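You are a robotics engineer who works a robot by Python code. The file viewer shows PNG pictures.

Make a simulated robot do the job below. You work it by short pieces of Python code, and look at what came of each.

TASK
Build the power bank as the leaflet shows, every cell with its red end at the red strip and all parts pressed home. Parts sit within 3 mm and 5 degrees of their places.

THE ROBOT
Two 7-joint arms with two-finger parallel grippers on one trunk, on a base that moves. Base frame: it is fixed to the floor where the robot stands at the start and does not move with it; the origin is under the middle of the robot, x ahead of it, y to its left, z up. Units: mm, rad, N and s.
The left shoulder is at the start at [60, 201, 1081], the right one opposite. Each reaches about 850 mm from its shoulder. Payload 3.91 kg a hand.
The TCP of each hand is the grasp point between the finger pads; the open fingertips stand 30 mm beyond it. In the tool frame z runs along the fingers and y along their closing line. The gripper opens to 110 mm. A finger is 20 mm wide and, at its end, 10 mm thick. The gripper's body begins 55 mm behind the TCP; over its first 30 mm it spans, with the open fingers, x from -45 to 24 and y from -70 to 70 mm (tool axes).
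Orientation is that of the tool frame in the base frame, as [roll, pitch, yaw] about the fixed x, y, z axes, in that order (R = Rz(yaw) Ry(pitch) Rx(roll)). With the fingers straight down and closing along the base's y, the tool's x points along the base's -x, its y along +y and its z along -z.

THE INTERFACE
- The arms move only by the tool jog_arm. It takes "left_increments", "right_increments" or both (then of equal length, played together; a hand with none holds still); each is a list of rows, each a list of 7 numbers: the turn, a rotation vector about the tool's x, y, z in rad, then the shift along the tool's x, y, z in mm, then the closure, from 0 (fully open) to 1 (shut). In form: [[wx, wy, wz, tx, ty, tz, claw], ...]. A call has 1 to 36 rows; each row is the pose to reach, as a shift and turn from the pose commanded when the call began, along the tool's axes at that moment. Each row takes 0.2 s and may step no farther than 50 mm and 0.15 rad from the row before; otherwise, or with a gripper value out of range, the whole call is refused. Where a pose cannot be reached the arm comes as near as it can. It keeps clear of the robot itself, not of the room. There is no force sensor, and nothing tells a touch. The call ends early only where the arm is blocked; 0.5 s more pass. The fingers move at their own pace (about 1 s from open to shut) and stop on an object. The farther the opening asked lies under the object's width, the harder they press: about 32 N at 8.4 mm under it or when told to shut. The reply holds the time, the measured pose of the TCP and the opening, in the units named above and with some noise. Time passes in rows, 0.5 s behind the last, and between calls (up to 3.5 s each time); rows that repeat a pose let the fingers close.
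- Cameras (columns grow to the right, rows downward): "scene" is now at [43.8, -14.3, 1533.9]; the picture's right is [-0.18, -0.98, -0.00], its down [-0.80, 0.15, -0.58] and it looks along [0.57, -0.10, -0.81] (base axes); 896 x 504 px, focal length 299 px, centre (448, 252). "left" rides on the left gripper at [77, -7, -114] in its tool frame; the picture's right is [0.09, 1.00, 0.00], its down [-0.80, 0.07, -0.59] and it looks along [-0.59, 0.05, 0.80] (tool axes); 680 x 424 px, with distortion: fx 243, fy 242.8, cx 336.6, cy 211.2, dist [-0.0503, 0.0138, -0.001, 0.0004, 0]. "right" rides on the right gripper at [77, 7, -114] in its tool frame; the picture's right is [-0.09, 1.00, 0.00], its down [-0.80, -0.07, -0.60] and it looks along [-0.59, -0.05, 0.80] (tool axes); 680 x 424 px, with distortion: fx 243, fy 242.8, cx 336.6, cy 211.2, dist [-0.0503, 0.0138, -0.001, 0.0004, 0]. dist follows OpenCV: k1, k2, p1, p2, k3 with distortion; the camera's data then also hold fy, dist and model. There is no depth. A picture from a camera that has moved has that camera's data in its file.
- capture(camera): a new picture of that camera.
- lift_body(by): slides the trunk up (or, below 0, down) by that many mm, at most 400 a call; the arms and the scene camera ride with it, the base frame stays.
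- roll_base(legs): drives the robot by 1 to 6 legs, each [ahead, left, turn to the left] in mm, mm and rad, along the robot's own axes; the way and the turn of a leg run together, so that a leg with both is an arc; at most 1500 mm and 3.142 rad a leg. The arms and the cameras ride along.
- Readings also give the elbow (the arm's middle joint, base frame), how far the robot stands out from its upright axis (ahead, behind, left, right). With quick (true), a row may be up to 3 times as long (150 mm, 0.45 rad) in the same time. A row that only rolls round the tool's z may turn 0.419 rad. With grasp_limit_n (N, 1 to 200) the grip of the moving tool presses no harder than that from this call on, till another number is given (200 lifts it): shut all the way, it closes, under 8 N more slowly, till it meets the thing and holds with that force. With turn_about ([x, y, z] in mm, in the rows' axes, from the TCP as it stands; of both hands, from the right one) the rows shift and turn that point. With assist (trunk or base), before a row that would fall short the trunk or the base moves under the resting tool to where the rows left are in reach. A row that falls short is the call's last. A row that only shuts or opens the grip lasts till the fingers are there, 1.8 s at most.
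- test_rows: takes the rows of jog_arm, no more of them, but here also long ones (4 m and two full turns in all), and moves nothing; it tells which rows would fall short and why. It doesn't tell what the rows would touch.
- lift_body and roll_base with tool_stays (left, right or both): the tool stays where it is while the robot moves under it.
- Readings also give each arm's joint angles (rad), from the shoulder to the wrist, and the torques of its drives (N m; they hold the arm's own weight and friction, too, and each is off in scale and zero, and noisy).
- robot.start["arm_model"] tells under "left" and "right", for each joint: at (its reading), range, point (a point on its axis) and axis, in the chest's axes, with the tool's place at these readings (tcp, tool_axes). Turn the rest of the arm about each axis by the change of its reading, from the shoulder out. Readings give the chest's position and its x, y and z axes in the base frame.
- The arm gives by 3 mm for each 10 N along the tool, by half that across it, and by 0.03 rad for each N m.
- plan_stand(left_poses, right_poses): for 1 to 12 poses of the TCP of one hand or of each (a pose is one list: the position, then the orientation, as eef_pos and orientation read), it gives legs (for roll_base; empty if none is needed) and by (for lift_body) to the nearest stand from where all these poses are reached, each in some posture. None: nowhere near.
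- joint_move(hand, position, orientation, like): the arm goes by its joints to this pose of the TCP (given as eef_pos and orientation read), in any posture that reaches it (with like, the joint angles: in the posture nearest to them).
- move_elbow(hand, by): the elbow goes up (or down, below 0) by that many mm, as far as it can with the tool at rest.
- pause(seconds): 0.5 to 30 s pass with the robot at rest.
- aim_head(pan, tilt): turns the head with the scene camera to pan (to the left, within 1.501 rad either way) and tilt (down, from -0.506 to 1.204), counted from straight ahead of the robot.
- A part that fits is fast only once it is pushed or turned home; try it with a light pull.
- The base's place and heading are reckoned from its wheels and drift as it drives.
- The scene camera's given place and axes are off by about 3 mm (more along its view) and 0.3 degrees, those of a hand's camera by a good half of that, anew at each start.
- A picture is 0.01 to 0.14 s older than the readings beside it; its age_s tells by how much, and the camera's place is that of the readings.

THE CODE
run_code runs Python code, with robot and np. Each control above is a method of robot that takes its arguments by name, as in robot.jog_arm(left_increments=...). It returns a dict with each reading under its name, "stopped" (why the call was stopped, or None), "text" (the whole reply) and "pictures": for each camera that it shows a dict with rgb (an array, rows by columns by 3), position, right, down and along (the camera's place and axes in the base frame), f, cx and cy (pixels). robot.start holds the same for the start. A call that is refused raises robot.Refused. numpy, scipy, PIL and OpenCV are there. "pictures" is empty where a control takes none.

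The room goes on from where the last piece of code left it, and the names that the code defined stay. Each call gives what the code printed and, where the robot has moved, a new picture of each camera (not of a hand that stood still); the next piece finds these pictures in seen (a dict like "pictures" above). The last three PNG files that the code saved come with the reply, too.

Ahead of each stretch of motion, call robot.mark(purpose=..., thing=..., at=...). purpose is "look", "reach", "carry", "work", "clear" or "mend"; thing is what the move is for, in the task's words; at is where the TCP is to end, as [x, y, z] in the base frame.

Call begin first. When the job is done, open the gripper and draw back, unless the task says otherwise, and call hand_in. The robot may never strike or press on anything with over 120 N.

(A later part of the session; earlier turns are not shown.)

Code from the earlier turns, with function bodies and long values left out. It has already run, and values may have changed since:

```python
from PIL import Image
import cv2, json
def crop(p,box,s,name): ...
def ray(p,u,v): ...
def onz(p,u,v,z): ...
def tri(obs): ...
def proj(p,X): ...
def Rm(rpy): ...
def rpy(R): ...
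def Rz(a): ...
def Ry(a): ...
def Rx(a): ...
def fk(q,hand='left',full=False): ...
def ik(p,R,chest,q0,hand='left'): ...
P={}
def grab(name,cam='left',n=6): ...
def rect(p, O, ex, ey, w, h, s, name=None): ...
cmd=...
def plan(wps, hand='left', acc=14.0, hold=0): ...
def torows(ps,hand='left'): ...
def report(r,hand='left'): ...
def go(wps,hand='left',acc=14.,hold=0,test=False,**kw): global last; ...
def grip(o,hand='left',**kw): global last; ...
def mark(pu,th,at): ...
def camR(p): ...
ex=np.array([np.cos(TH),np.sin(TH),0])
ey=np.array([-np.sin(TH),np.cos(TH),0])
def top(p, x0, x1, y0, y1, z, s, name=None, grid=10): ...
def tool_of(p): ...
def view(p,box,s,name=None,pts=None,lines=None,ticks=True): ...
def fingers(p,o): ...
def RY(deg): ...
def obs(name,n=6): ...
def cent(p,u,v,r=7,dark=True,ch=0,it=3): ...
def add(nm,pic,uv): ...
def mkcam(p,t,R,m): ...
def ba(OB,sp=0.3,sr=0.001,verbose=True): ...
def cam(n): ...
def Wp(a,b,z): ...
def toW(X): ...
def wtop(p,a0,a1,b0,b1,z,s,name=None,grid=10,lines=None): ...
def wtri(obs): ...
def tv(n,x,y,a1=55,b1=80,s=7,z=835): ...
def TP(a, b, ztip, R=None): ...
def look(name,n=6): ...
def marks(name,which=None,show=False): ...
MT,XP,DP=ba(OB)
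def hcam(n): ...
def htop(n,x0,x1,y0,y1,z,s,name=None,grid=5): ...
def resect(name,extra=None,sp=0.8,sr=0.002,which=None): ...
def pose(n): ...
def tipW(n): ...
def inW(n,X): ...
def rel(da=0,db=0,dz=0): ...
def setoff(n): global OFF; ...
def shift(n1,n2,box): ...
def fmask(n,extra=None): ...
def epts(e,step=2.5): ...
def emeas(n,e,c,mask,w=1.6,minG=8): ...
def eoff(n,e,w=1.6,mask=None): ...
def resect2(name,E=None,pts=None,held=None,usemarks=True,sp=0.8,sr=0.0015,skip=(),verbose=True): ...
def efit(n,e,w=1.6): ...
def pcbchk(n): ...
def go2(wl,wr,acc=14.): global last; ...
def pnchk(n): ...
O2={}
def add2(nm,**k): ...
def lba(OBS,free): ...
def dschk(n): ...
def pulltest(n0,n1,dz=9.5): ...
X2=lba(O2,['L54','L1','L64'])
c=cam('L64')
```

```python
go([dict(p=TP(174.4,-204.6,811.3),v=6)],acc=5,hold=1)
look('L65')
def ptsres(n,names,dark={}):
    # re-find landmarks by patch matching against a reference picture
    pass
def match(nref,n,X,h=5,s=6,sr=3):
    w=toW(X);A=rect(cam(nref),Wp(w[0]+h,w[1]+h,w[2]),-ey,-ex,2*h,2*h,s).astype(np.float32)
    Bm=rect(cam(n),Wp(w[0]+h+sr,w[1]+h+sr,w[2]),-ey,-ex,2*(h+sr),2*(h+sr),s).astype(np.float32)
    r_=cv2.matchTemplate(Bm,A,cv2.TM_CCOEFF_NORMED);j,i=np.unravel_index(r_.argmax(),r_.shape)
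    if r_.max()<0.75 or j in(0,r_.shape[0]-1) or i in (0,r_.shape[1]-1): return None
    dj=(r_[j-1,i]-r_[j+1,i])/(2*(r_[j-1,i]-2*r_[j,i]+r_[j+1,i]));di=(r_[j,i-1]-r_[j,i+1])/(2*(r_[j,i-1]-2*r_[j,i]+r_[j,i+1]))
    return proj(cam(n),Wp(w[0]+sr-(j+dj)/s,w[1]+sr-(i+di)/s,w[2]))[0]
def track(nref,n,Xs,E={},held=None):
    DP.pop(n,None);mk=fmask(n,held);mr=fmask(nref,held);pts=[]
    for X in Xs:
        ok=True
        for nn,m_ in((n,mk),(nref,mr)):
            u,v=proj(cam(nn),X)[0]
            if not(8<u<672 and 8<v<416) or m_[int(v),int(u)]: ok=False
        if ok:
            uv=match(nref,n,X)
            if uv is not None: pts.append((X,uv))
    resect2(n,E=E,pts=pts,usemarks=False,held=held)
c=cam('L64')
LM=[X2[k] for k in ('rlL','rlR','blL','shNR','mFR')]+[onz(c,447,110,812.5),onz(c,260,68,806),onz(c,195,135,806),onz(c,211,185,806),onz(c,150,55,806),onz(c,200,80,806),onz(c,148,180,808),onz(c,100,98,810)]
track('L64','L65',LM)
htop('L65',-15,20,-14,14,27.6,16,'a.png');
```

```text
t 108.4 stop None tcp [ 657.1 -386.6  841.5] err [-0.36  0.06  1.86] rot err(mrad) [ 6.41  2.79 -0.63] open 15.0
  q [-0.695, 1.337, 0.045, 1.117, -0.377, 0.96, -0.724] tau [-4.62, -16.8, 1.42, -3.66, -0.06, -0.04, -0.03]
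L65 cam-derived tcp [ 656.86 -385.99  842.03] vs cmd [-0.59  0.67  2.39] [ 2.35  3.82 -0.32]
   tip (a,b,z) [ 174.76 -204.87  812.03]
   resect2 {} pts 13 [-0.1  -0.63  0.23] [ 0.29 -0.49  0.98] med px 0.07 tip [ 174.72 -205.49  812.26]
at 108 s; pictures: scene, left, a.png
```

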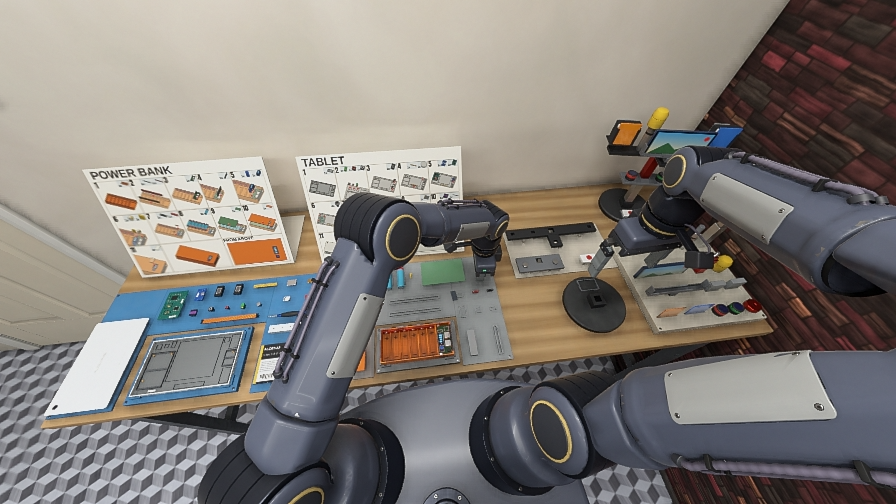

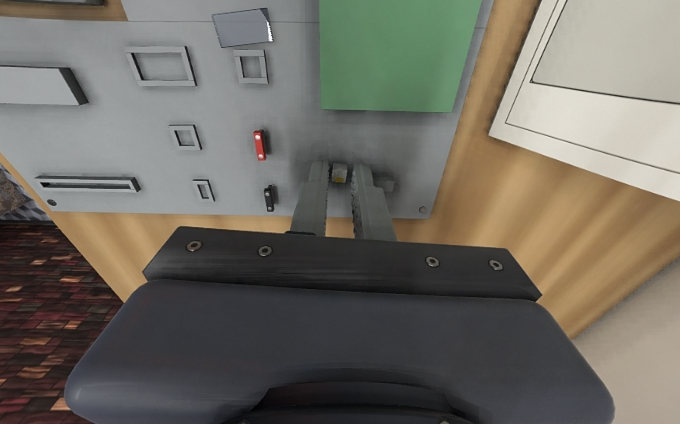

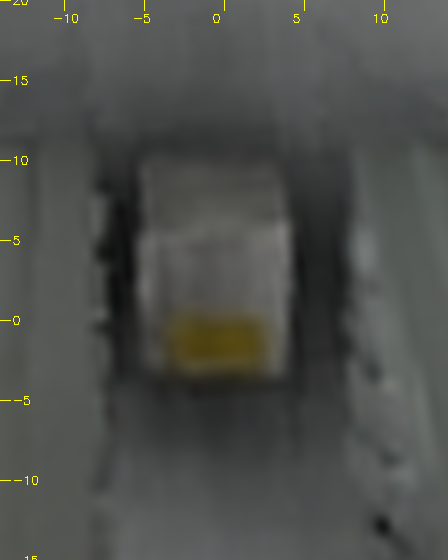

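```python
go([dict(p=rel(0,0,-1.0),v=2)])
grip(5.5,grasp_limit_n=10)
look('L66');track('L64','L66',LM)
p_=cmd['left'][0].copy()
OFF=np.array([-1.0,0.5,2.2])
t=TP(26.5,-93.6,838)
mark('carry','lamp',TP(26.5,-93.6,835))
go([dict(p=p_+[0,0,42],v=18,b=14),dict(p=TP(26.5,-93.6,854),R=RY(-90),b=7),dict(p=t,v=5)],acc=12,hold=1)
look('L67')
LDbox=[[(x,y,z) for x in(-5,7) for y in(-5,5) for z in (27,38)]]
resect2('L67',held=LDbox);setoff('L67')
ims=[htop('L66',-15,20,-14,14,27.6,16),htop('L67',-15,20,-14,14,27.6,16),np.rot90(wtop('L67',12,40,-108,-73,822.8,16,None,5),-1)]
Image.fromarray(np.hstack(ims)).save('a.png')
```

```text
t 108.8 stop None tcp [ 657.1 -386.6  841.4] err [-0.36  0.06  2.76] rot err(mrad) [ 4.17  1.06 -0.64] open 14.9
  q [-0.695, 1.337, 0.044, 1.119, -0.379, 0.956, -0.724] tau [-3.67, -14.2, 0.99, -3.2, -0.16, -0.21, -0.07]
t 110.0 stop None tcp [ 657.8 -385.3  841.8] err [0.34 1.36 3.16] rot err(mrad) [-2.83 -6.28  1.36] open 8.1
  q [-0.695, 1.333, 0.042, 1.124, -0.38, 0.946, -0.721] tau [-4.22, -14.11, 1.62, -2.49, 0.21, 0.31, -0.05]
L66 cam-derived tcp [ 658.09 -385.56  842.29] vs cmd [0.64 1.1  3.65] [-2.6  -3.95  2.82]
   tip (a,b,z) [ 176.21 -204.51  812.29]
   resect2 {} pts 13 [-0.53 -0.85 -0.22] [ 0.16 -0.37 -0.23] med px 0.07 tip [ 175.74 -205.38  812.07]
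t 112.9 stop None tcp [ 516.3 -265.9  866.8] err [-0.04  0.65  1.  ] rot err(mrad) [ 0.34  5.58 -1.46] open 8.0
  q [-0.785, 0.927, -0.033, 1.946, -0.424, 0.56, -0.471] tau [-3.42, -11.16, 0.83, -2.52, -0.09, -0.06, -0.03]
L67 cam-derived tcp [ 516.37 -265.18  867.02] vs cmd [0.03 1.37 1.22] [ 0.9   6.48 -1.4 ]
   tip (a,b,z) [ 27.28 -92.65 837.02]
   resect2 {'farO': 31, 'farI': 31, 'nearO': 37, 'nearI': 36, 'partL': 28, 'partR': 26, 'postNO': 3, 'postNI': 3, 'postNa': 3} pts 6 [-0.71 -0.64  0.38] [ 0.59 -0.02  1.37] med px 0.11 tip [ 26.61 -93.31 837.4 ]
   OFF [-0.88  0.78  1.6 ]
at 113 s; pictures: scene, left, a.png
```

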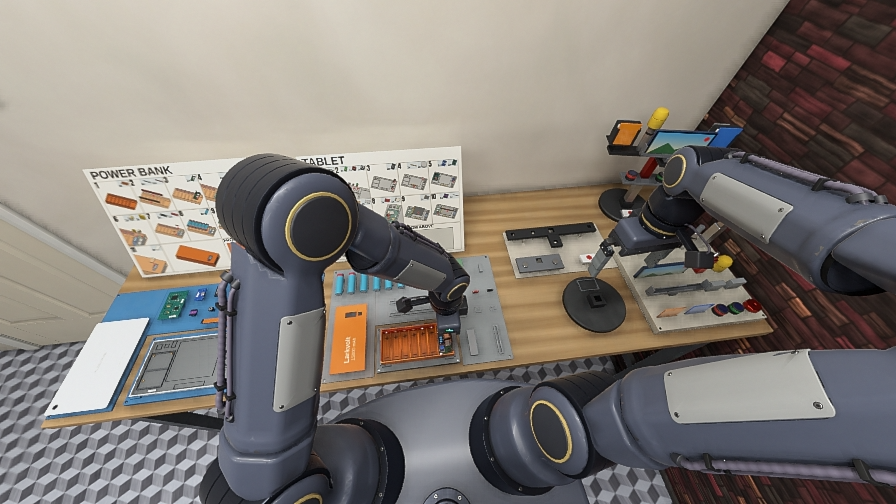

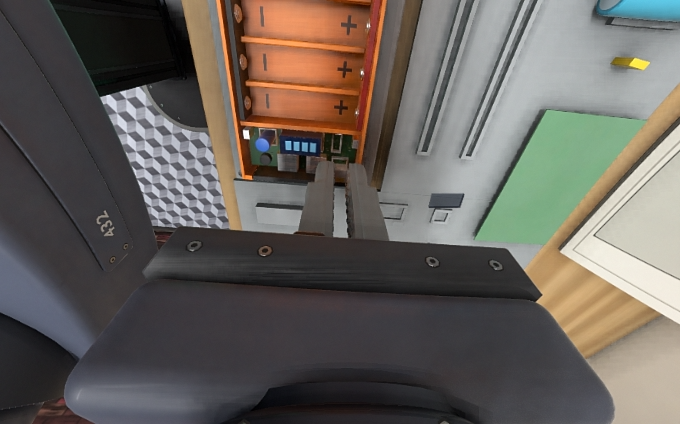

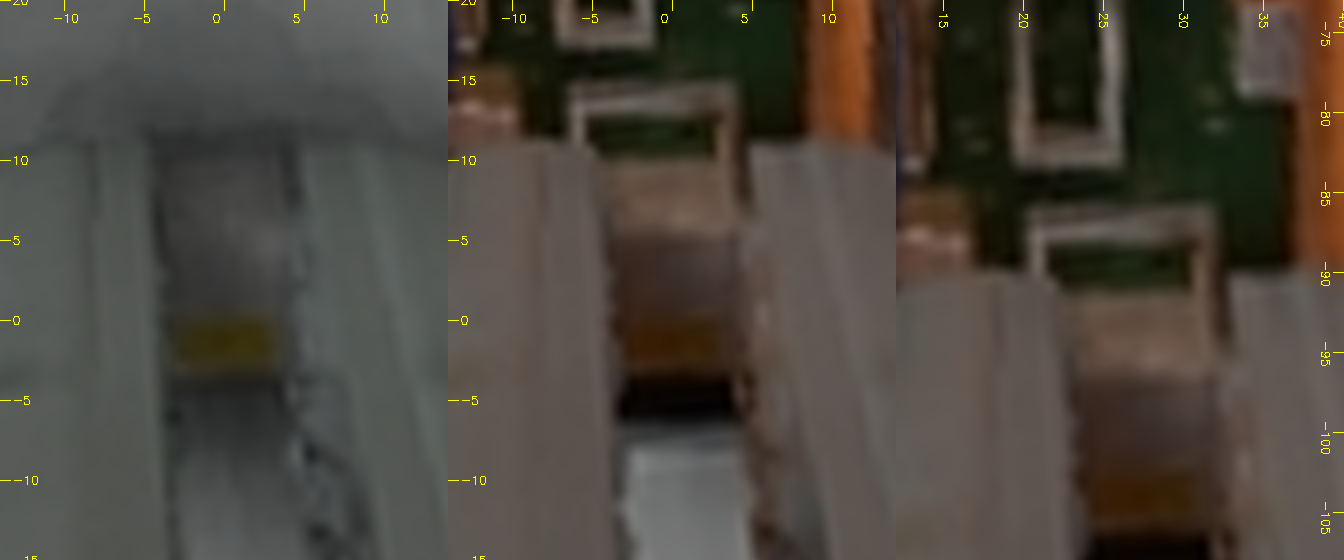

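```python
def ldchk(n):
    resect2(n,held=LDbox)
    print('   bottom centre',inW(n,[(0.65,0.3,38.3)]))
    zb=tipW(n)[2]-8.3
    sock=[[(21.4,-87.7),(31.2,-87.7),(31.2,-97.5),(21.4,-97.5),(21.4,-87.7)]]
    ims=[htop(n,-15,20,-14,14,27.6,16),np.rot90(wtop(n,12,40,-108,-73,822.8,16,None,5,lines=sock),-1),np.rot90(wtop(n,12,40,-108,-73,zb,16,None,5,lines=sock),-1)]
    Image.fromarray(np.hstack(ims)).save('a.png')
go([dict(p=rel(-0.3,0,-2.0),v=1.5)],hold=1)
look('L68');ldchk('L68')
```

```text
t 113.6 stop None tcp [ 516.  -264.1  865.4] err [-0.05  2.43  1.6 ] rot err(mrad) [ 1.33  5.52 -1.45] open 8.0
  q [-0.785, 0.932, -0.035, 1.946, -0.426, 0.555, -0.471] tau [-3.12, -11.18, 0.96, -2.18, 0.0, -0.01, -0.06]
L68 cam-derived tcp [ 517.07 -265.43  865.44] vs cmd [1.02 1.11 1.64] [ 3.14  6.65 -2.51]
   tip (a,b,z) [ 27.98 -92.79 835.45]
   resect2 {'farO': 30, 'farI': 30, 'nearO': 37, 'nearI': 36, 'partL': 28, 'partR': 27, 'postNO': 3, 'postNI': 3, 'postNa': 3} pts 6 [-1.17 -0.32  0.01] [0.41 0.09 1.59] med px 0.1 tip [ 26.83 -93.17 835.46]
   bottom centre [[ 27.07 -92.49 827.16]]
at 114 s; pictures: scene, a.png
```

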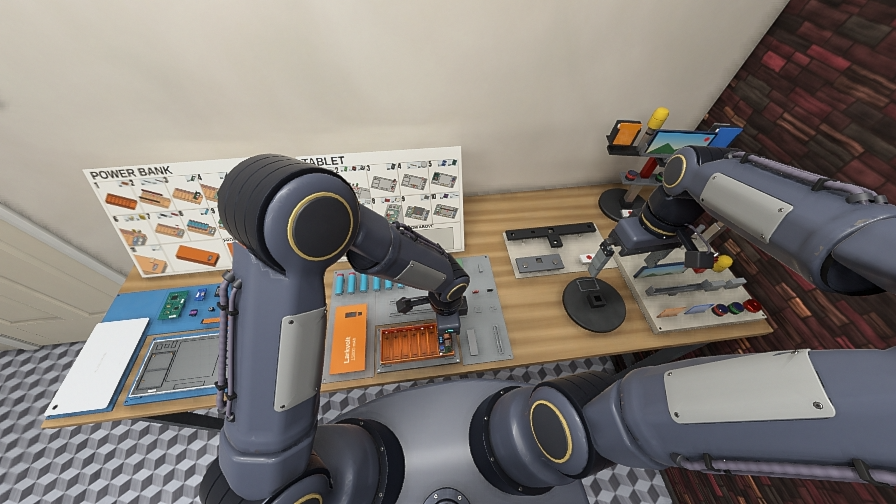

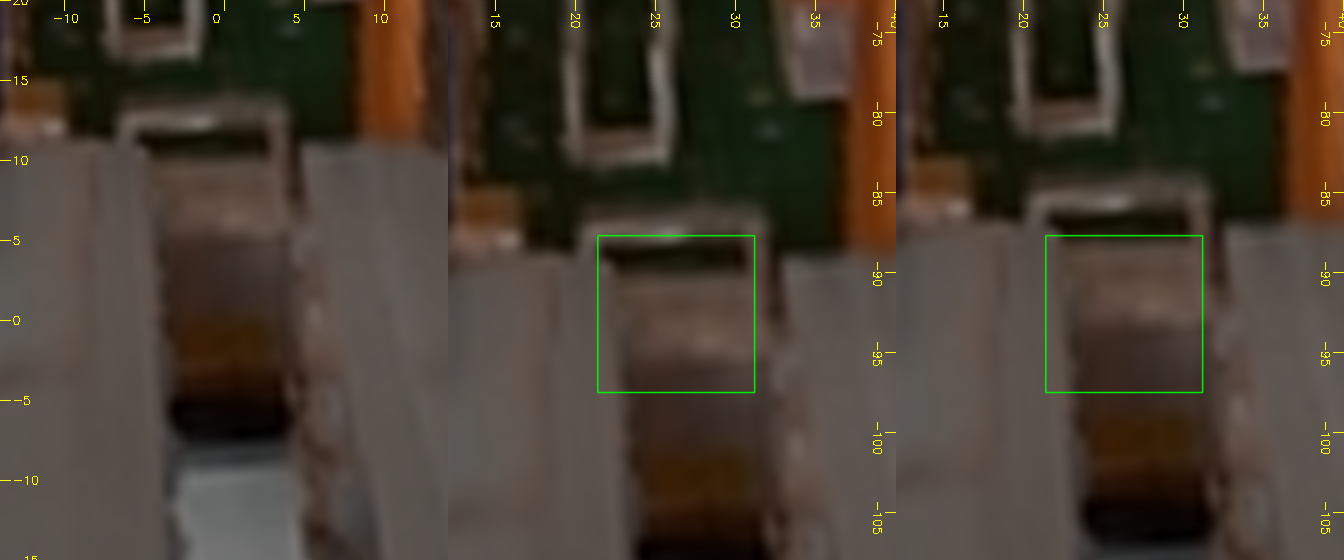

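```python
go([dict(p=rel(-0.3,-0.05,-0.15),v=1.0)],hold=1)
look('L69');ldchk('L69')
```

```text
t 114.1 stop None tcp [ 515.4 -265.5  864.8] err [-0.34  1.07  1.15] rot err(mrad) [ 0.34  5.58 -1.46] open 8.0
  q [-0.787, 0.93, -0.035, 1.946, -0.426, 0.555, -0.468] tau [-2.95, -11.4, 1.1, -2.2, 0.02, 0.0, -0.06]
L69 cam-derived tcp [ 515.61 -265.74  866.49] vs cmd [-0.13  0.83  2.84] [ 1.26  7.91 -1.44]
   tip (a,b,z) [ 26.51 -93.25 836.49]
   resect2 {'farO': 31, 'farI': 31, 'nearO': 37, 'nearI': 35, 'partL': 28, 'partR': 26, 'postNO': 3, 'postNI': 3, 'postNa': 3} pts 6 [-0.83 -0.55 -0.56] [ 0.17 -0.41  0.04] med px 0.19 tip [ 25.72 -93.84 835.93]
   bottom centre [[ 25.96 -93.18 827.63]]
at 114 s; pictures: scene, a.png
```

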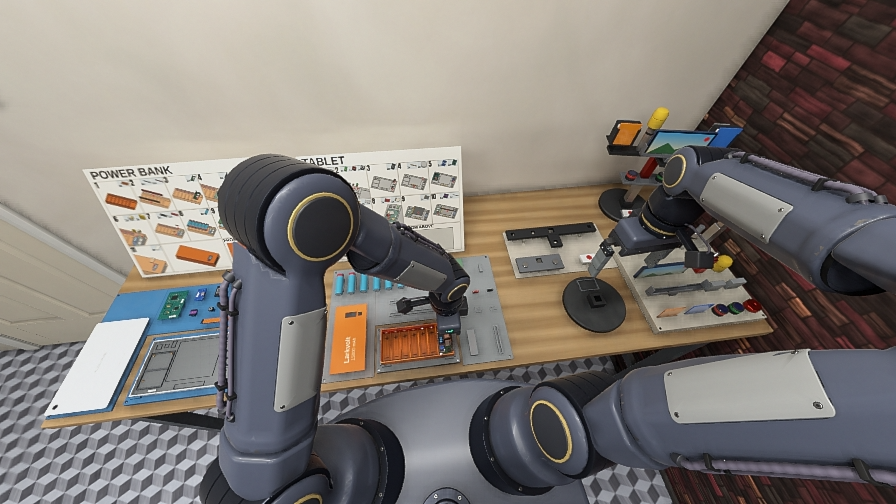

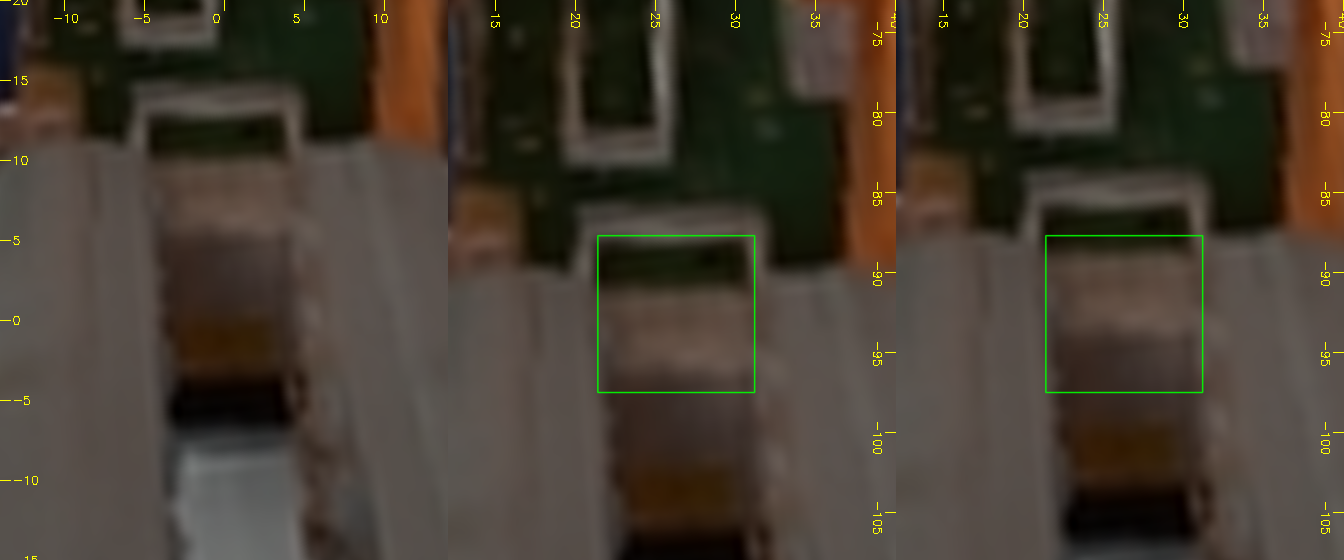

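```python
go([dict(p=rel(-0.6,-0.2,1.0),v=1.0,b=0.05),dict(p=rel(-0.6,-0.2,-0.2),v=1.0)],hold=1)
look('L70');ldchk('L70')
```

```text
t 115.0 stop None tcp [ 514.9 -265.1  864.7] err [-0.23  1.63  1.25] rot err(mrad) [ 0.34  5.58 -1.46] open 8.0
  q [-0.789, 0.93, -0.035, 1.95, -0.426, 0.553, -0.468] tau [-2.94, -10.83, 1.13, -2.39, -0.01, -0.01, -0.06]
L70 cam-derived tcp [ 515.9  -265.71  866.07] vs cmd [0.77 1.02 2.62] [ 1.57  6.7  -3.3 ]
   tip (a,b,z) [ 26.83 -93.19 836.07]
   resect2 {'farO': 30, 'farI': 31, 'nearO': 37, 'nearI': 36, 'partL': 28, 'partR': 27, 'postNO': 3, 'postNI': 3, 'postNa': 3} pts 6 [-1.73 -0.1  -0.38] [0.16 0.   1.29] med px 0.15 tip [ 25.11 -93.39 835.68]
   bottom centre [[ 25.35 -92.73 827.38]]
at 115 s; pictures: scene, a.png
```

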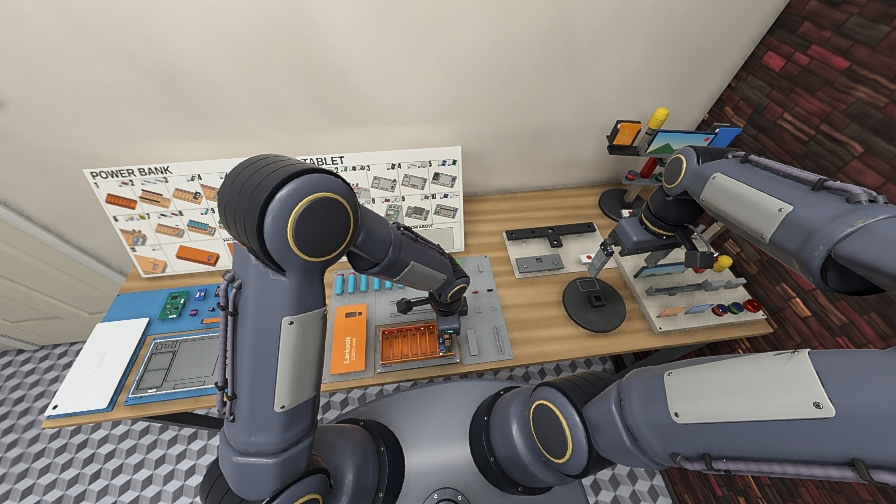

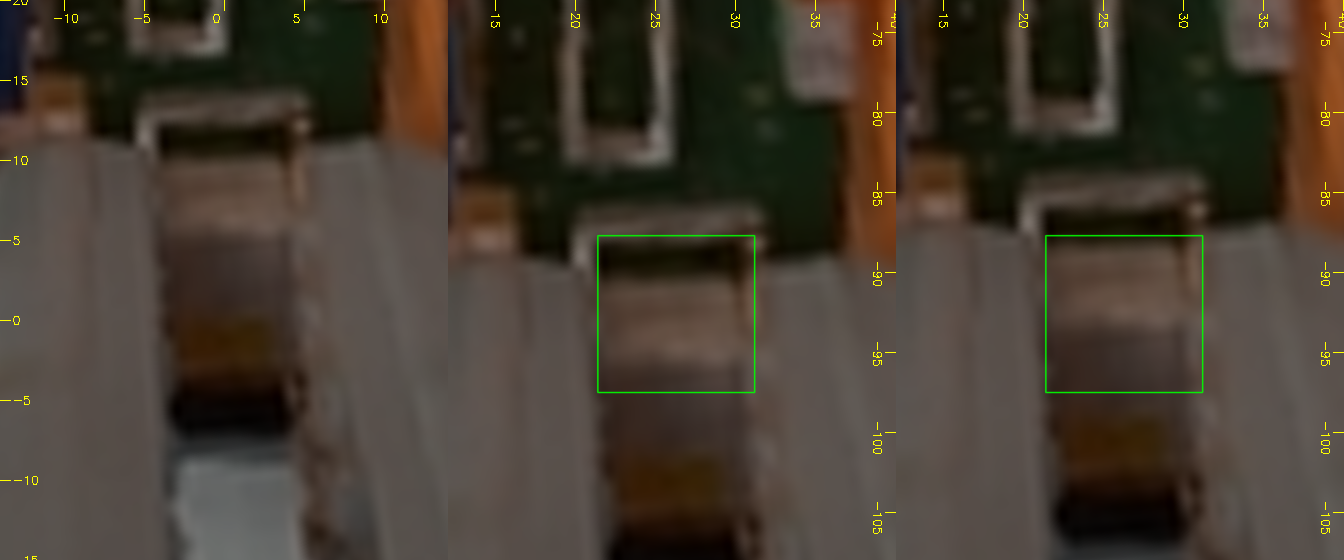

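```python
go([dict(p=rel(0.15,0.0,-0.15),v=1.0)],hold=1)
look('L71');ldchk('L71')
```

```text
t 115.6 stop None tcp [ 515.2 -267.2  864.1] err [-0.08 -0.46  0.8 ] rot err(mrad) [ 0.34  5.58 -1.46] open 8.0
  q [-0.789, 0.934, -0.035, 1.948, -0.426, 0.552, -0.466] tau [-2.69, -10.2, 0.84, -2.2, -0.07, -0.03, -0.05]
L71 cam-derived tcp [ 515.89 -266.57  865.64] vs cmd [0.61 0.17 2.34] [ 1.9   6.69 -2.13]
   tip (a,b,z) [ 26.87 -94.04 835.64]
   resect2 {'farO': 31, 'farI': 31, 'nearO': 37, 'nearI': 35, 'partL': 28, 'partR': 27, 'postNO': 3, 'postNI': 3, 'postNa': 3} pts 6 [-1.69  0.25 -0.65] [ 0.35 -0.16  0.94] med px 0.15 tip [ 25.18 -93.88 835.  ]
   bottom centre [[ 25.42 -93.21 826.69]]
at 116 s; pictures: scene, a.png
```

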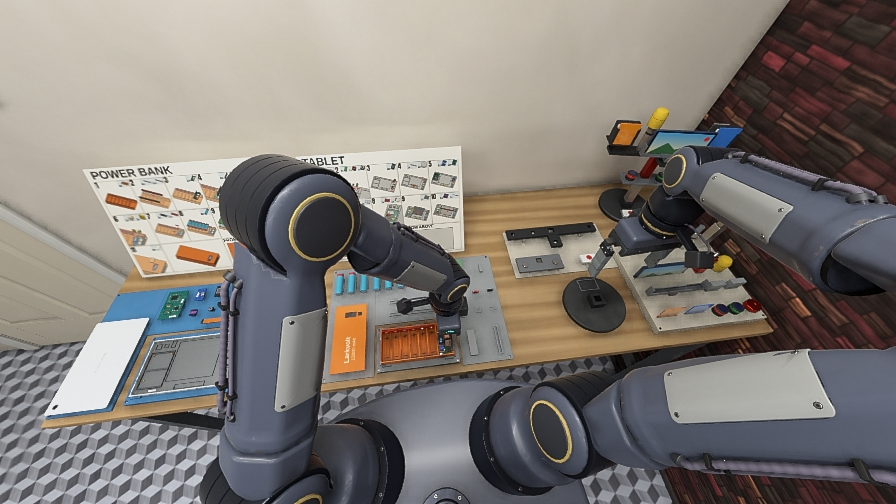

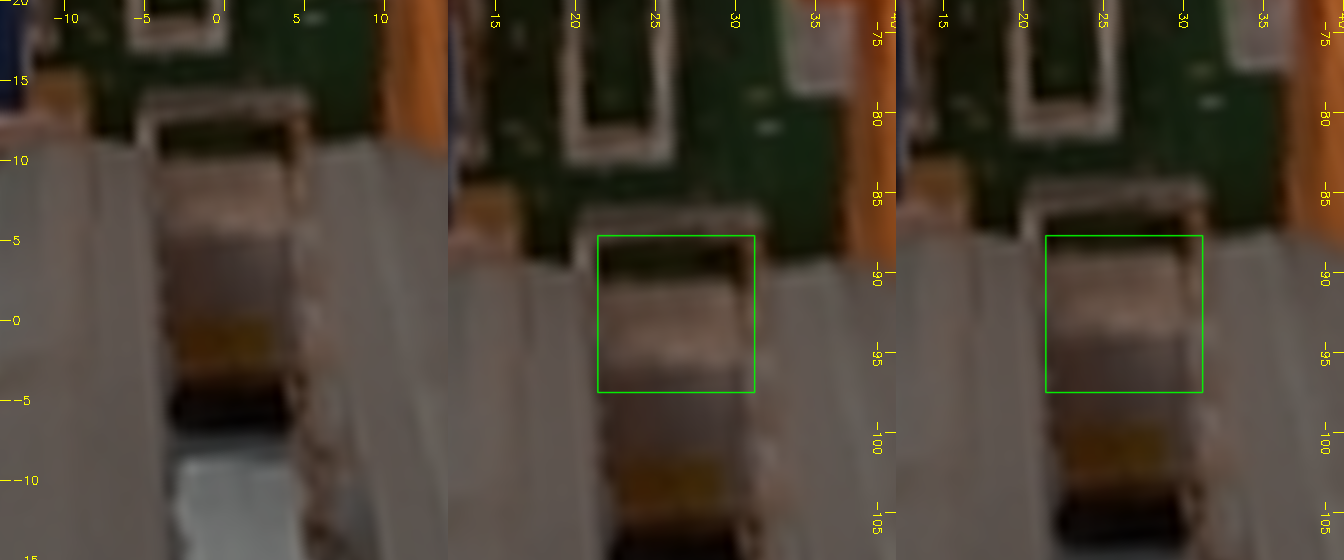

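```python
go([dict(p=rel(0.16,0.14,0.0),v=1.0)],hold=1)
look('L72');ldchk('L72')
```

```text
t 116.1 stop None tcp [ 515.2 -267.1  864.1] err [-0.25 -0.49  0.8 ] rot err(mrad) [ 0.34  5.58 -1.46] open 8.0
  q [-0.789, 0.934, -0.035, 1.948, -0.426, 0.55, -0.468] tau [-2.66, -10.5, 0.6, -2.06, -0.06, 0.03, -0.09]
L72 cam-derived tcp [ 515.88 -266.6   865.66] vs cmd [0.43 0.01 2.36] [ 1.65  6.81 -2.12]
   tip (a,b,z) [ 26.86 -94.07 835.66]
   resect2 {'farO': 31, 'farI': 31, 'nearO': 37, 'nearI': 35, 'partL': 28, 'partR': 27, 'postNO': 3, 'postNI': 3, 'postNa': 3} pts 6 [-1.68  0.27 -0.69] [ 0.4  -0.2   0.84] med px 0.14 tip [ 25.18 -93.89 834.97]
   bottom centre [[ 25.42 -93.22 826.67]]
at 116 s; pictures: scene, a.png
```

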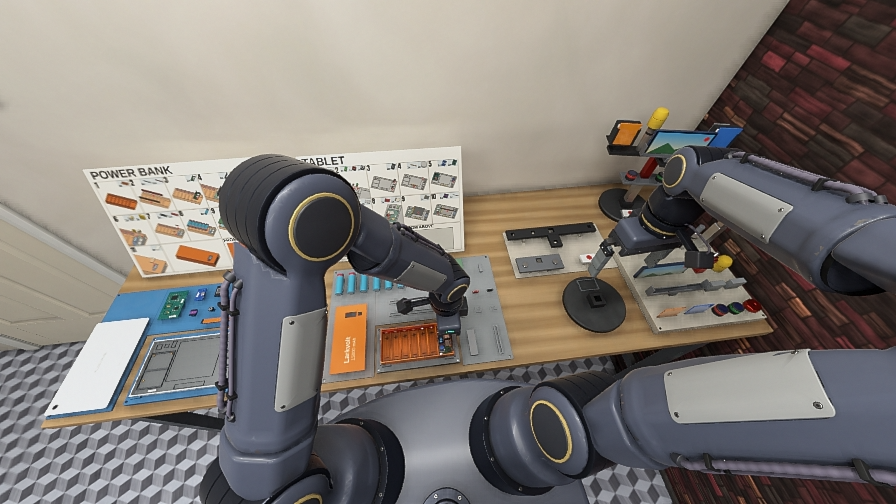

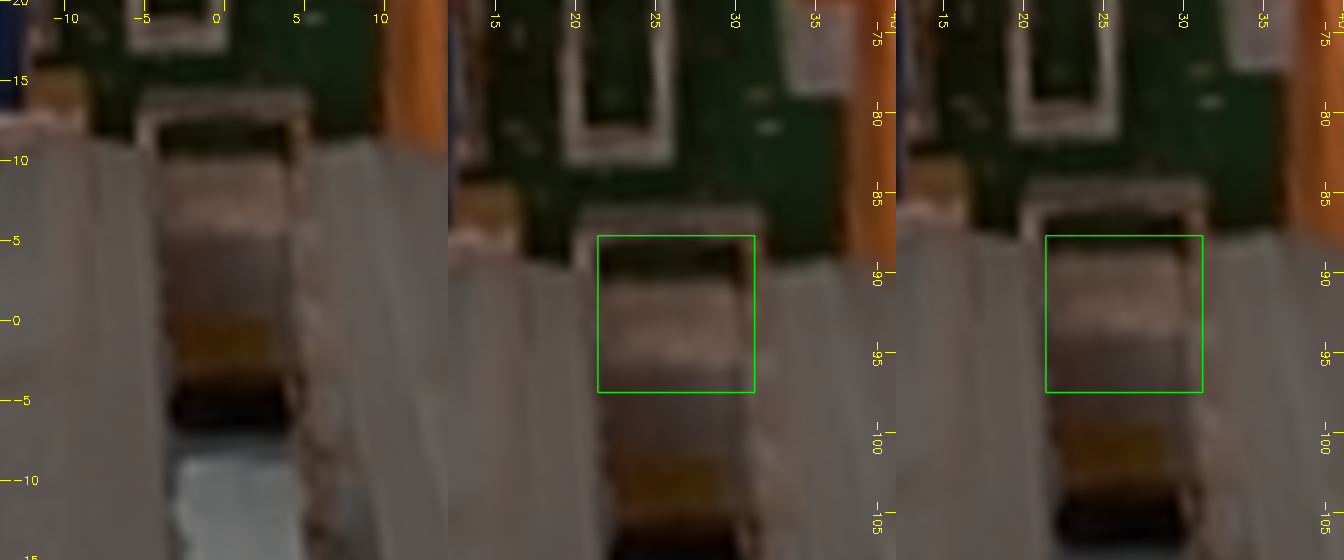

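```python
go([dict(p=rel(0.2,0.2,0.25),v=1.0)],hold=1)
look('L73');ldchk('L73')
```

```text
t 117.0 stop None tcp [ 514.4 -264.2  864.8] err [-1.26  2.22  1.25] rot err(mrad) [ 1.33  5.52 -1.45] open 8.0
  q [-0.787, 0.932, -0.037, 1.95, -0.426, 0.552, -0.468] tau [-3.52, -10.47, 1.31, -2.47, 0.07, -0.03, -0.02]
L73 cam-derived tcp [ 515.03 -264.21  866.6 ] vs cmd [-0.63  2.21  3.05] [ 2.4   5.84 -2.92]
   tip (a,b,z) [ 25.9  -91.72 836.6 ]
   resect2 {'farO': 31, 'farI': 30, 'nearO': 37, 'nearI': 36, 'partL': 28, 'partR': 27, 'postNO': 3, 'postNI': 3, 'postNa': 3} pts 6 [-0.45 -0.99 -1.4 ] [-0.38 -0.13  1.81] med px 0.19 tip [ 25.51 -92.74 835.2 ]
   bottom centre [[ 25.76 -92.08 826.9 ]]
at 117 s; pictures: scene, a.png
```

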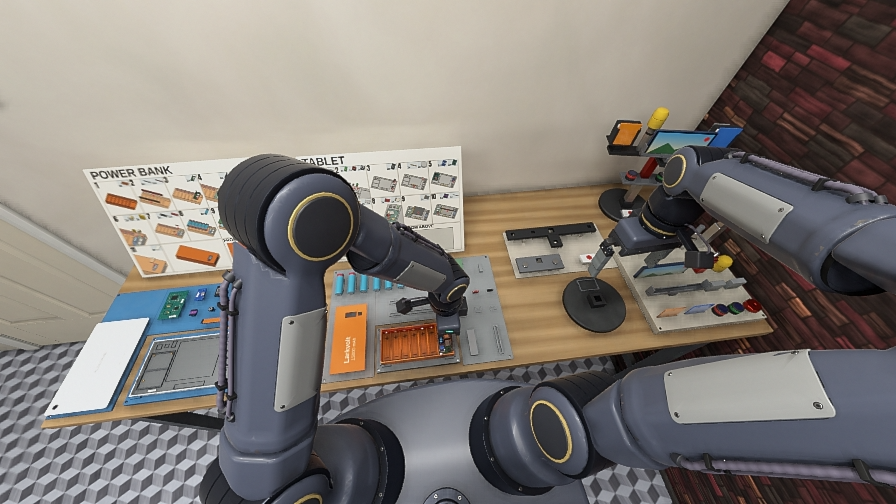

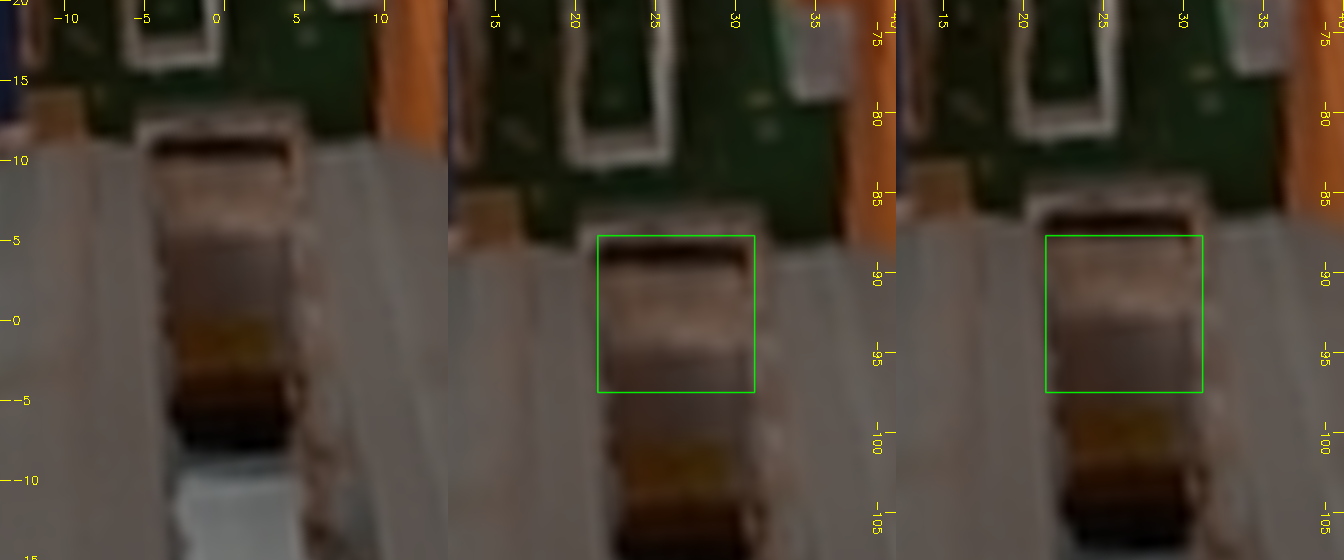

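```python
go([dict(p=rel(0.14,-0.12,-0.12),v=1.0)],hold=1)
look('L74');ldchk('L74')
```

```text
t 117.4 stop None tcp [ 514.3 -264.3  864.8] err [-1.49  2.25  1.37] rot err(mrad) [ 1.33  5.52 -1.45] open 8.0
  q [-0.789, 0.932, -0.037, 1.95, -0.426, 0.552, -0.468] tau [-3.33, -10.76, 1.32, -2.38, 0.07, -0.19, -0.07]
L74 cam-derived tcp [ 515.   -264.37  866.68] vs cmd [-0.79  2.18  3.25] [ 2.73  5.36 -2.71]
   tip (a,b,z) [ 25.89 -91.87 836.68]
   resect2 {'farO': 31, 'farI': 30, 'nearO': 37, 'nearI': 36, 'partL': 28, 'partR': 27, 'postNO': 3, 'postNI': 3, 'postNa': 3} pts 6 [-0.47 -0.91 -1.48] [-0.19 -0.23  1.65] med px 0.19 tip [ 25.49 -92.82 835.2 ]
   bottom centre [[ 25.74 -92.15 826.9 ]]
at 117 s; pictures: scene, a.png
```

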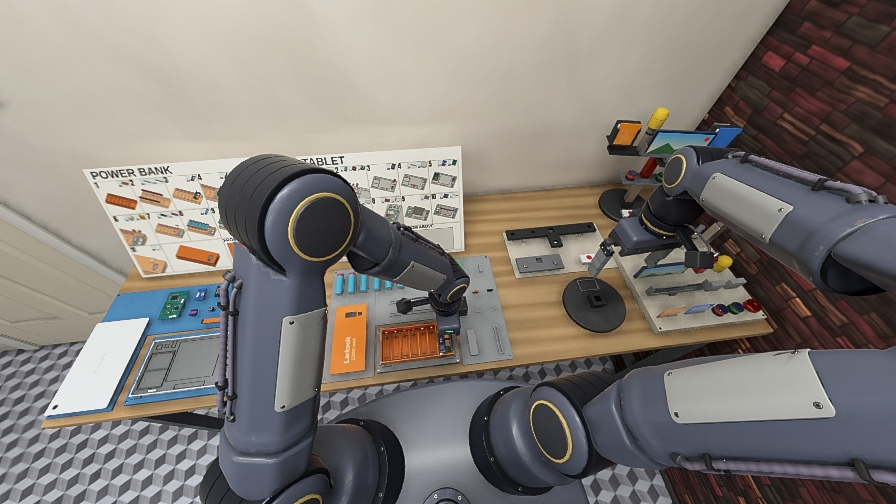

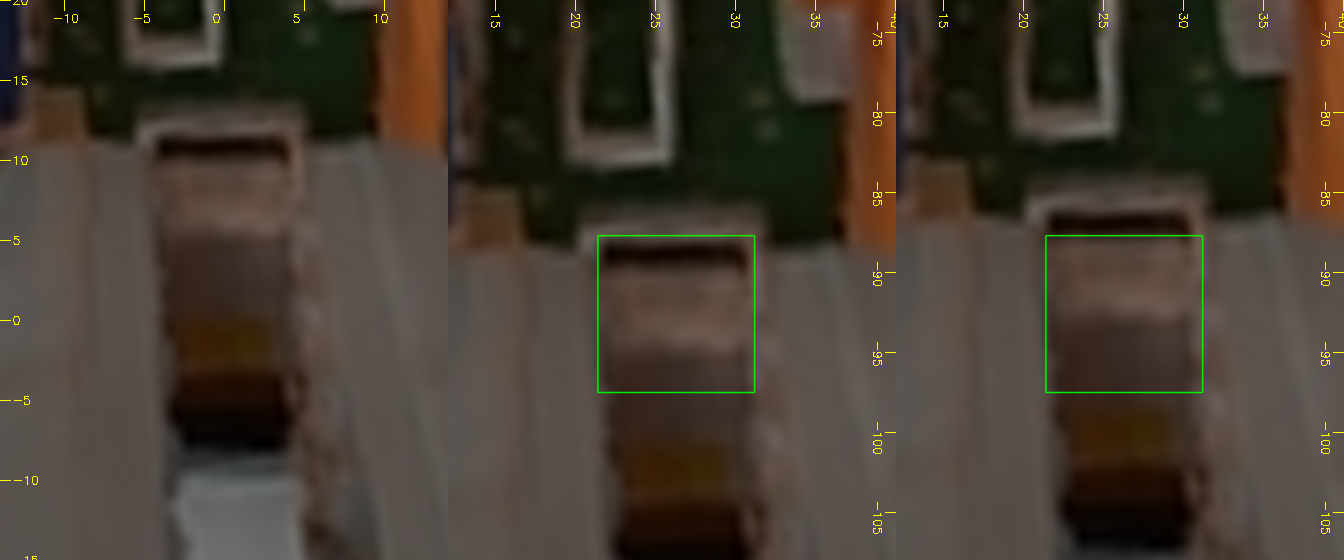

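```python
go([dict(p=rel(0.08,-0.16,0.0),v=1.0)],hold=1)
look('L75');ldchk('L75')
```

```text
t 117.9 stop None tcp [ 515.1 -265.4  865.1] err [-0.76  1.31  1.67] rot err(mrad) [ 0.34  5.58 -1.46] open 8.0
  q [-0.787, 0.932, -0.035, 1.944, -0.426, 0.555, -0.469] tau [-2.59, -10.67, 1.29, -2.6, 0.08, 0.08, -0.11]
L75 cam-derived tcp [ 517.29 -266.41  864.78] vs cmd [1.42 0.3  1.35] [1.45 5.21 0.78]
   tip (a,b,z) [ 28.3  -93.81 834.78]
   resect2 {'farO': 31, 'farI': 31, 'nearO': 36, 'nearI': 35, 'partL': 28, 'partR': 27, 'postNO': 3, 'postNI': 3, 'postNa': 3} pts 6 [-1.71 -0.03  0.73] [ 0.72 -0.02 -0.04] med px 0.11 tip [ 26.59 -93.92 835.51]
   bottom centre [[ 26.85 -93.25 827.2 ]]
at 118 s; pictures: scene, a.png
```

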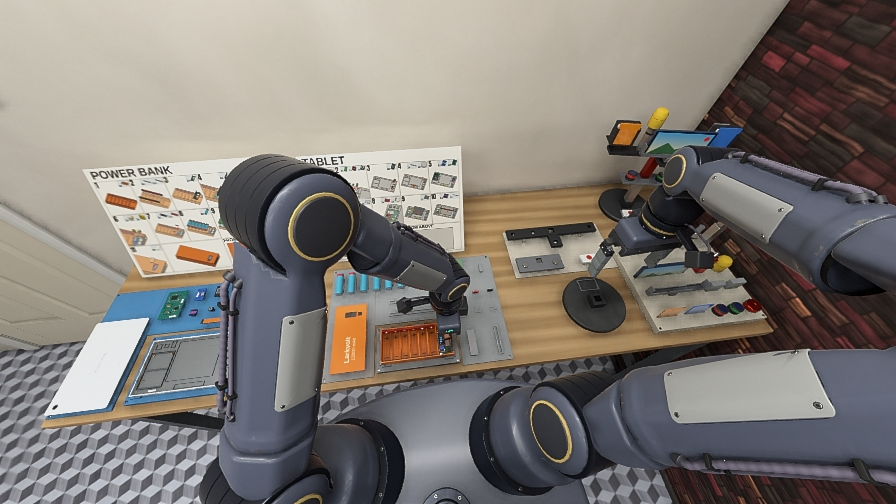

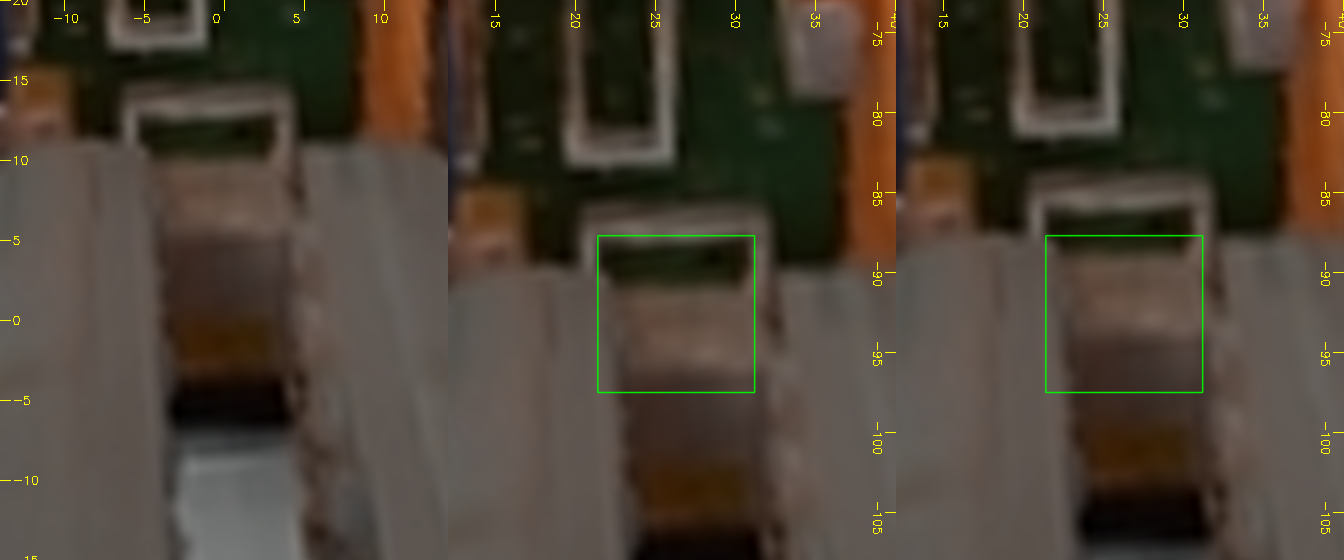

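```python
go([dict(p=rel(-0.45,0.0,-0.05),v=1.0,b=0.02),dict(p=rel(-0.45,0.0,-1.8),v=1.2)],hold=1)
look('L76');ldchk('L76')
```

```text
t 118.6 stop None tcp [ 515.1 -264.7  864.5] err [-0.32  1.99  2.87] rot err(mrad) [1.21 3.53 0.55] open 8.0
  q [-0.791, 0.934, -0.037, 1.948, -0.428, 0.55, -0.464] tau [-3.69, -9.66, 1.48, -1.7, 0.21, -0.26, -0.02]
L76 cam-derived tcp [ 514.6  -265.43  866.02] vs cmd [-0.81  1.26  4.39] [ 2.19  4.21 -0.48]
   tip (a,b,z) [ 25.59 -92.97 836.02]
   resect2 {'farO': 31, 'farI': 30, 'nearO': 36, 'nearI': 35, 'partL': 28, 'partR': 27, 'postNO': 3, 'postNI': 3, 'postNa': 3} pts 6 [ 0.34 -0.95 -1.01] [ 0.05 -0.52  1.18] med px 0.19 tip [ 26.   -93.89 835.01]
   bottom centre [[ 26.27 -93.22 826.71]]
at 119 s; pictures: scene, a.png
```

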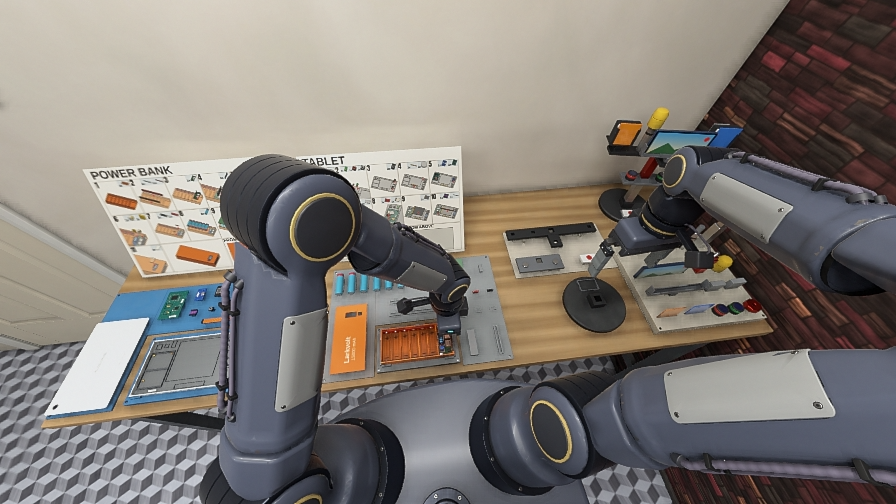

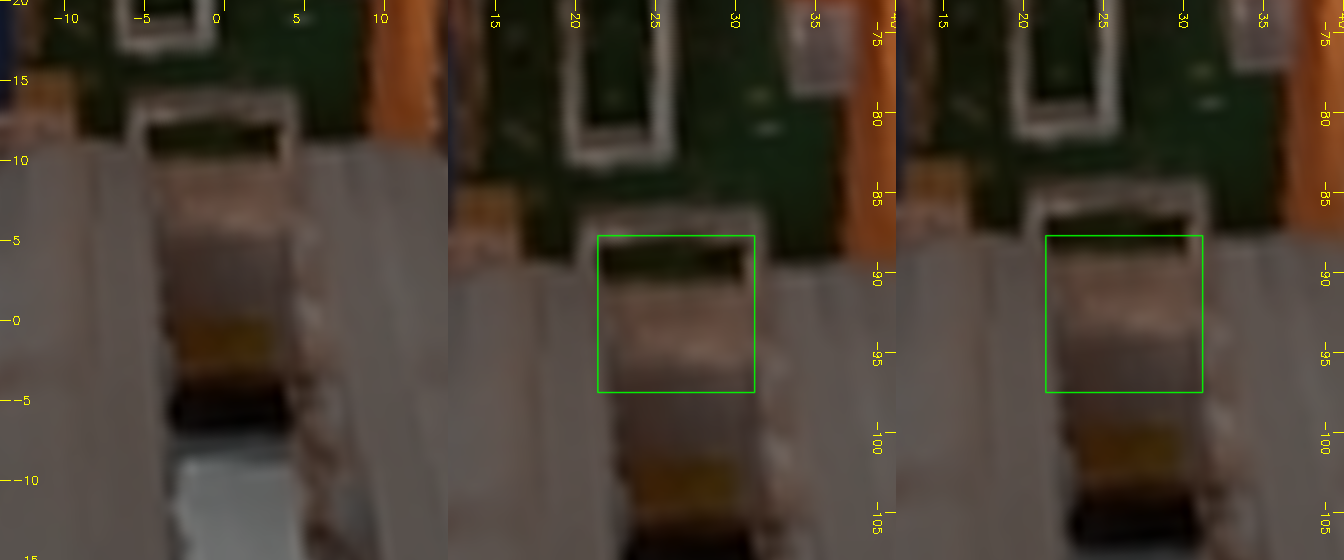

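```python
grip(13)
look('L77');ldchk('L77')
```

```text
t 119.4 stop None tcp [ 513.9 -266.   864.4] err [-1.52  0.69  2.77] rot err(mrad) [ 1.21  3.53 -1.45] open 12.9
  q [-0.792, 0.934, -0.037, 1.948, -0.428, 0.55, -0.463] tau [-3.19, -10.12, 0.71, -1.73, -0.07, -0.19, 0.0]
L77 cam-derived tcp [ 513.85 -266.71  864.31] vs cmd [-1.56 -0.03  2.68] [ 2.35  2.51 -1.09]
   tip (a,b,z) [ 24.97 -94.28 834.31]
   resect2 {'farO': 31, 'farI': 31, 'nearO': 36, 'nearI': 35, 'partL': 28, 'partR': 27, 'postNO': 3, 'postNI': 3, 'postNa': 3} pts 6 [-0.01  0.28  0.66] [ 0.69 -0.27  0.3 ] med px 0.1 tip [ 24.95 -93.99 834.97]
   bottom centre [[ 25.23 -93.31 826.67]]
at 119 s; pictures: scene, left, a.png
```

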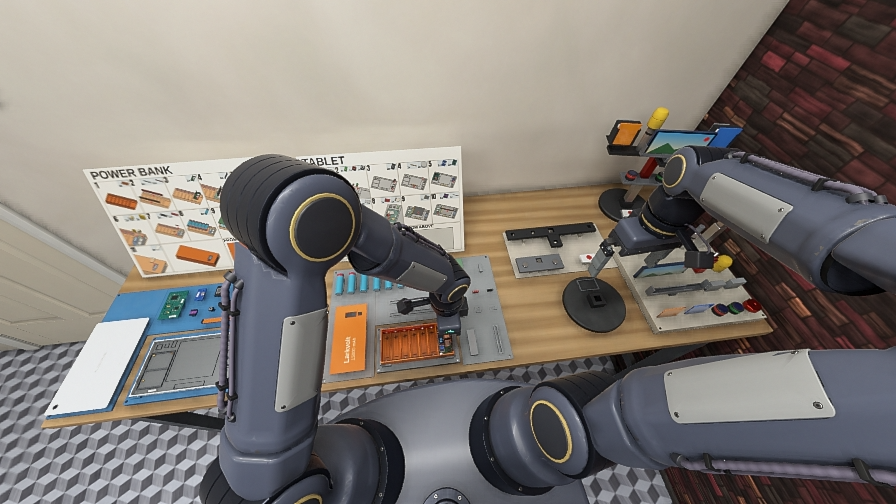

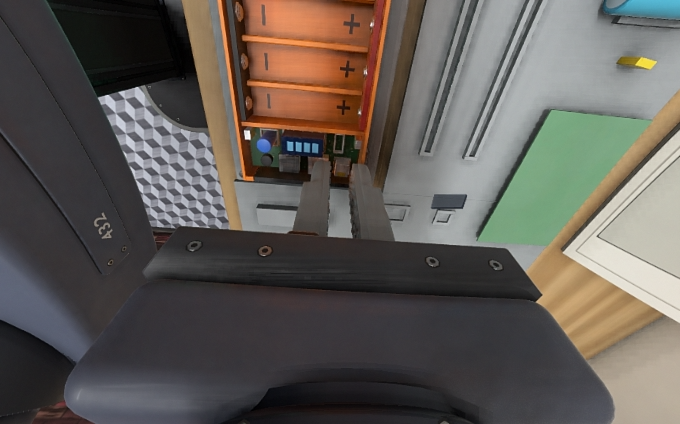

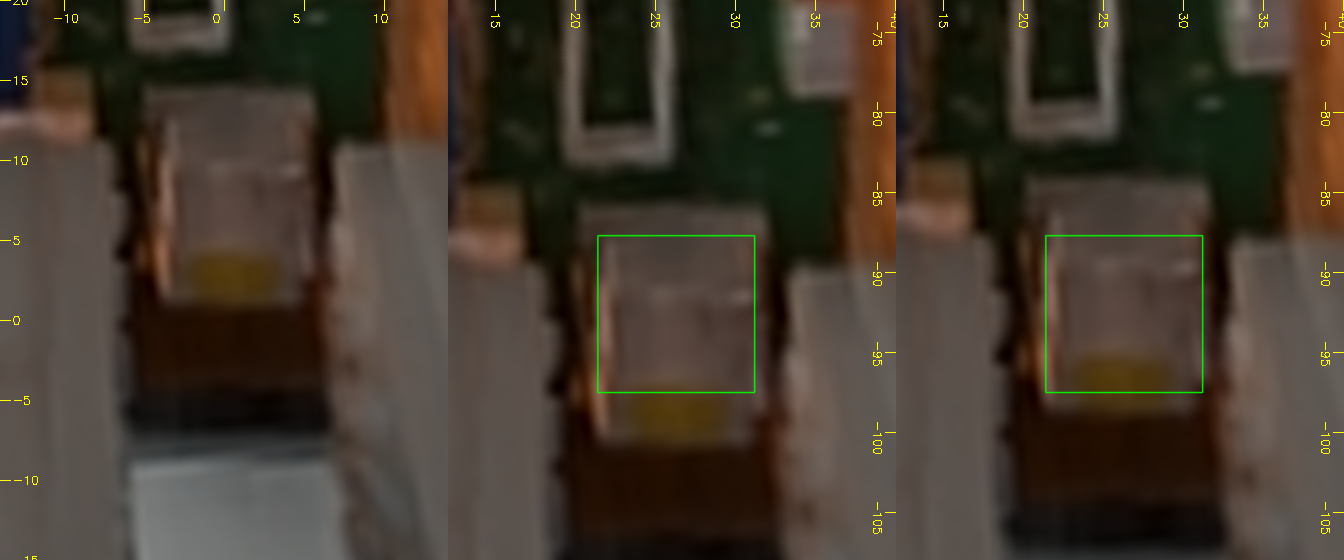

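```python
OFF=np.array([-1.0,0.5,1.6])
mark('work','lamp',TP(25.3,-87.3,829))
go([dict(p=rel(0,0,5),v=4,b=2),dict(p=TP(25.3,-87.3,838.5),o=0.5,v=4,b=2),dict(p=TP(25.3,-87.3,837),v=1.5)],hold=1)
look('L78');resect2('L78');setoff('L78')
```

```text
t 121.7 stop None tcp [ 514.3 -258.9  866.6] err [-1.22  1.29  1.2 ] rot err(mrad) [ 3.21  3.41 -1.45] open 0.0
  q [-0.785, 0.915, -0.04, 1.969, -0.433, 0.548, -0.468] tau [-3.05, -11.4, 1.37, -2.55, 0.03, 0.09, -0.12]
L78 cam-derived tcp [ 514.82 -260.06  867.74] vs cmd [-0.7   0.13  2.34] [ 4.64  2.   -3.54]
   tip (a,b,z) [ 25.55 -87.51 837.74]
   resect2 {'farO': 35, 'farI': 31, 'nearO': 39, 'nearI': 38, 'partL': 28, 'partR': 27, 'postNO': 3, 'postNI': 3, 'postNa': 3} pts 6 [-1.51  0.76 -0.08] [-0.16  0.48  1.9 ] med px 0.12 tip [ 23.99 -86.85 837.66]
   OFF [-2.28  1.03  2.26]
at 122 s; pictures: scene, left
```

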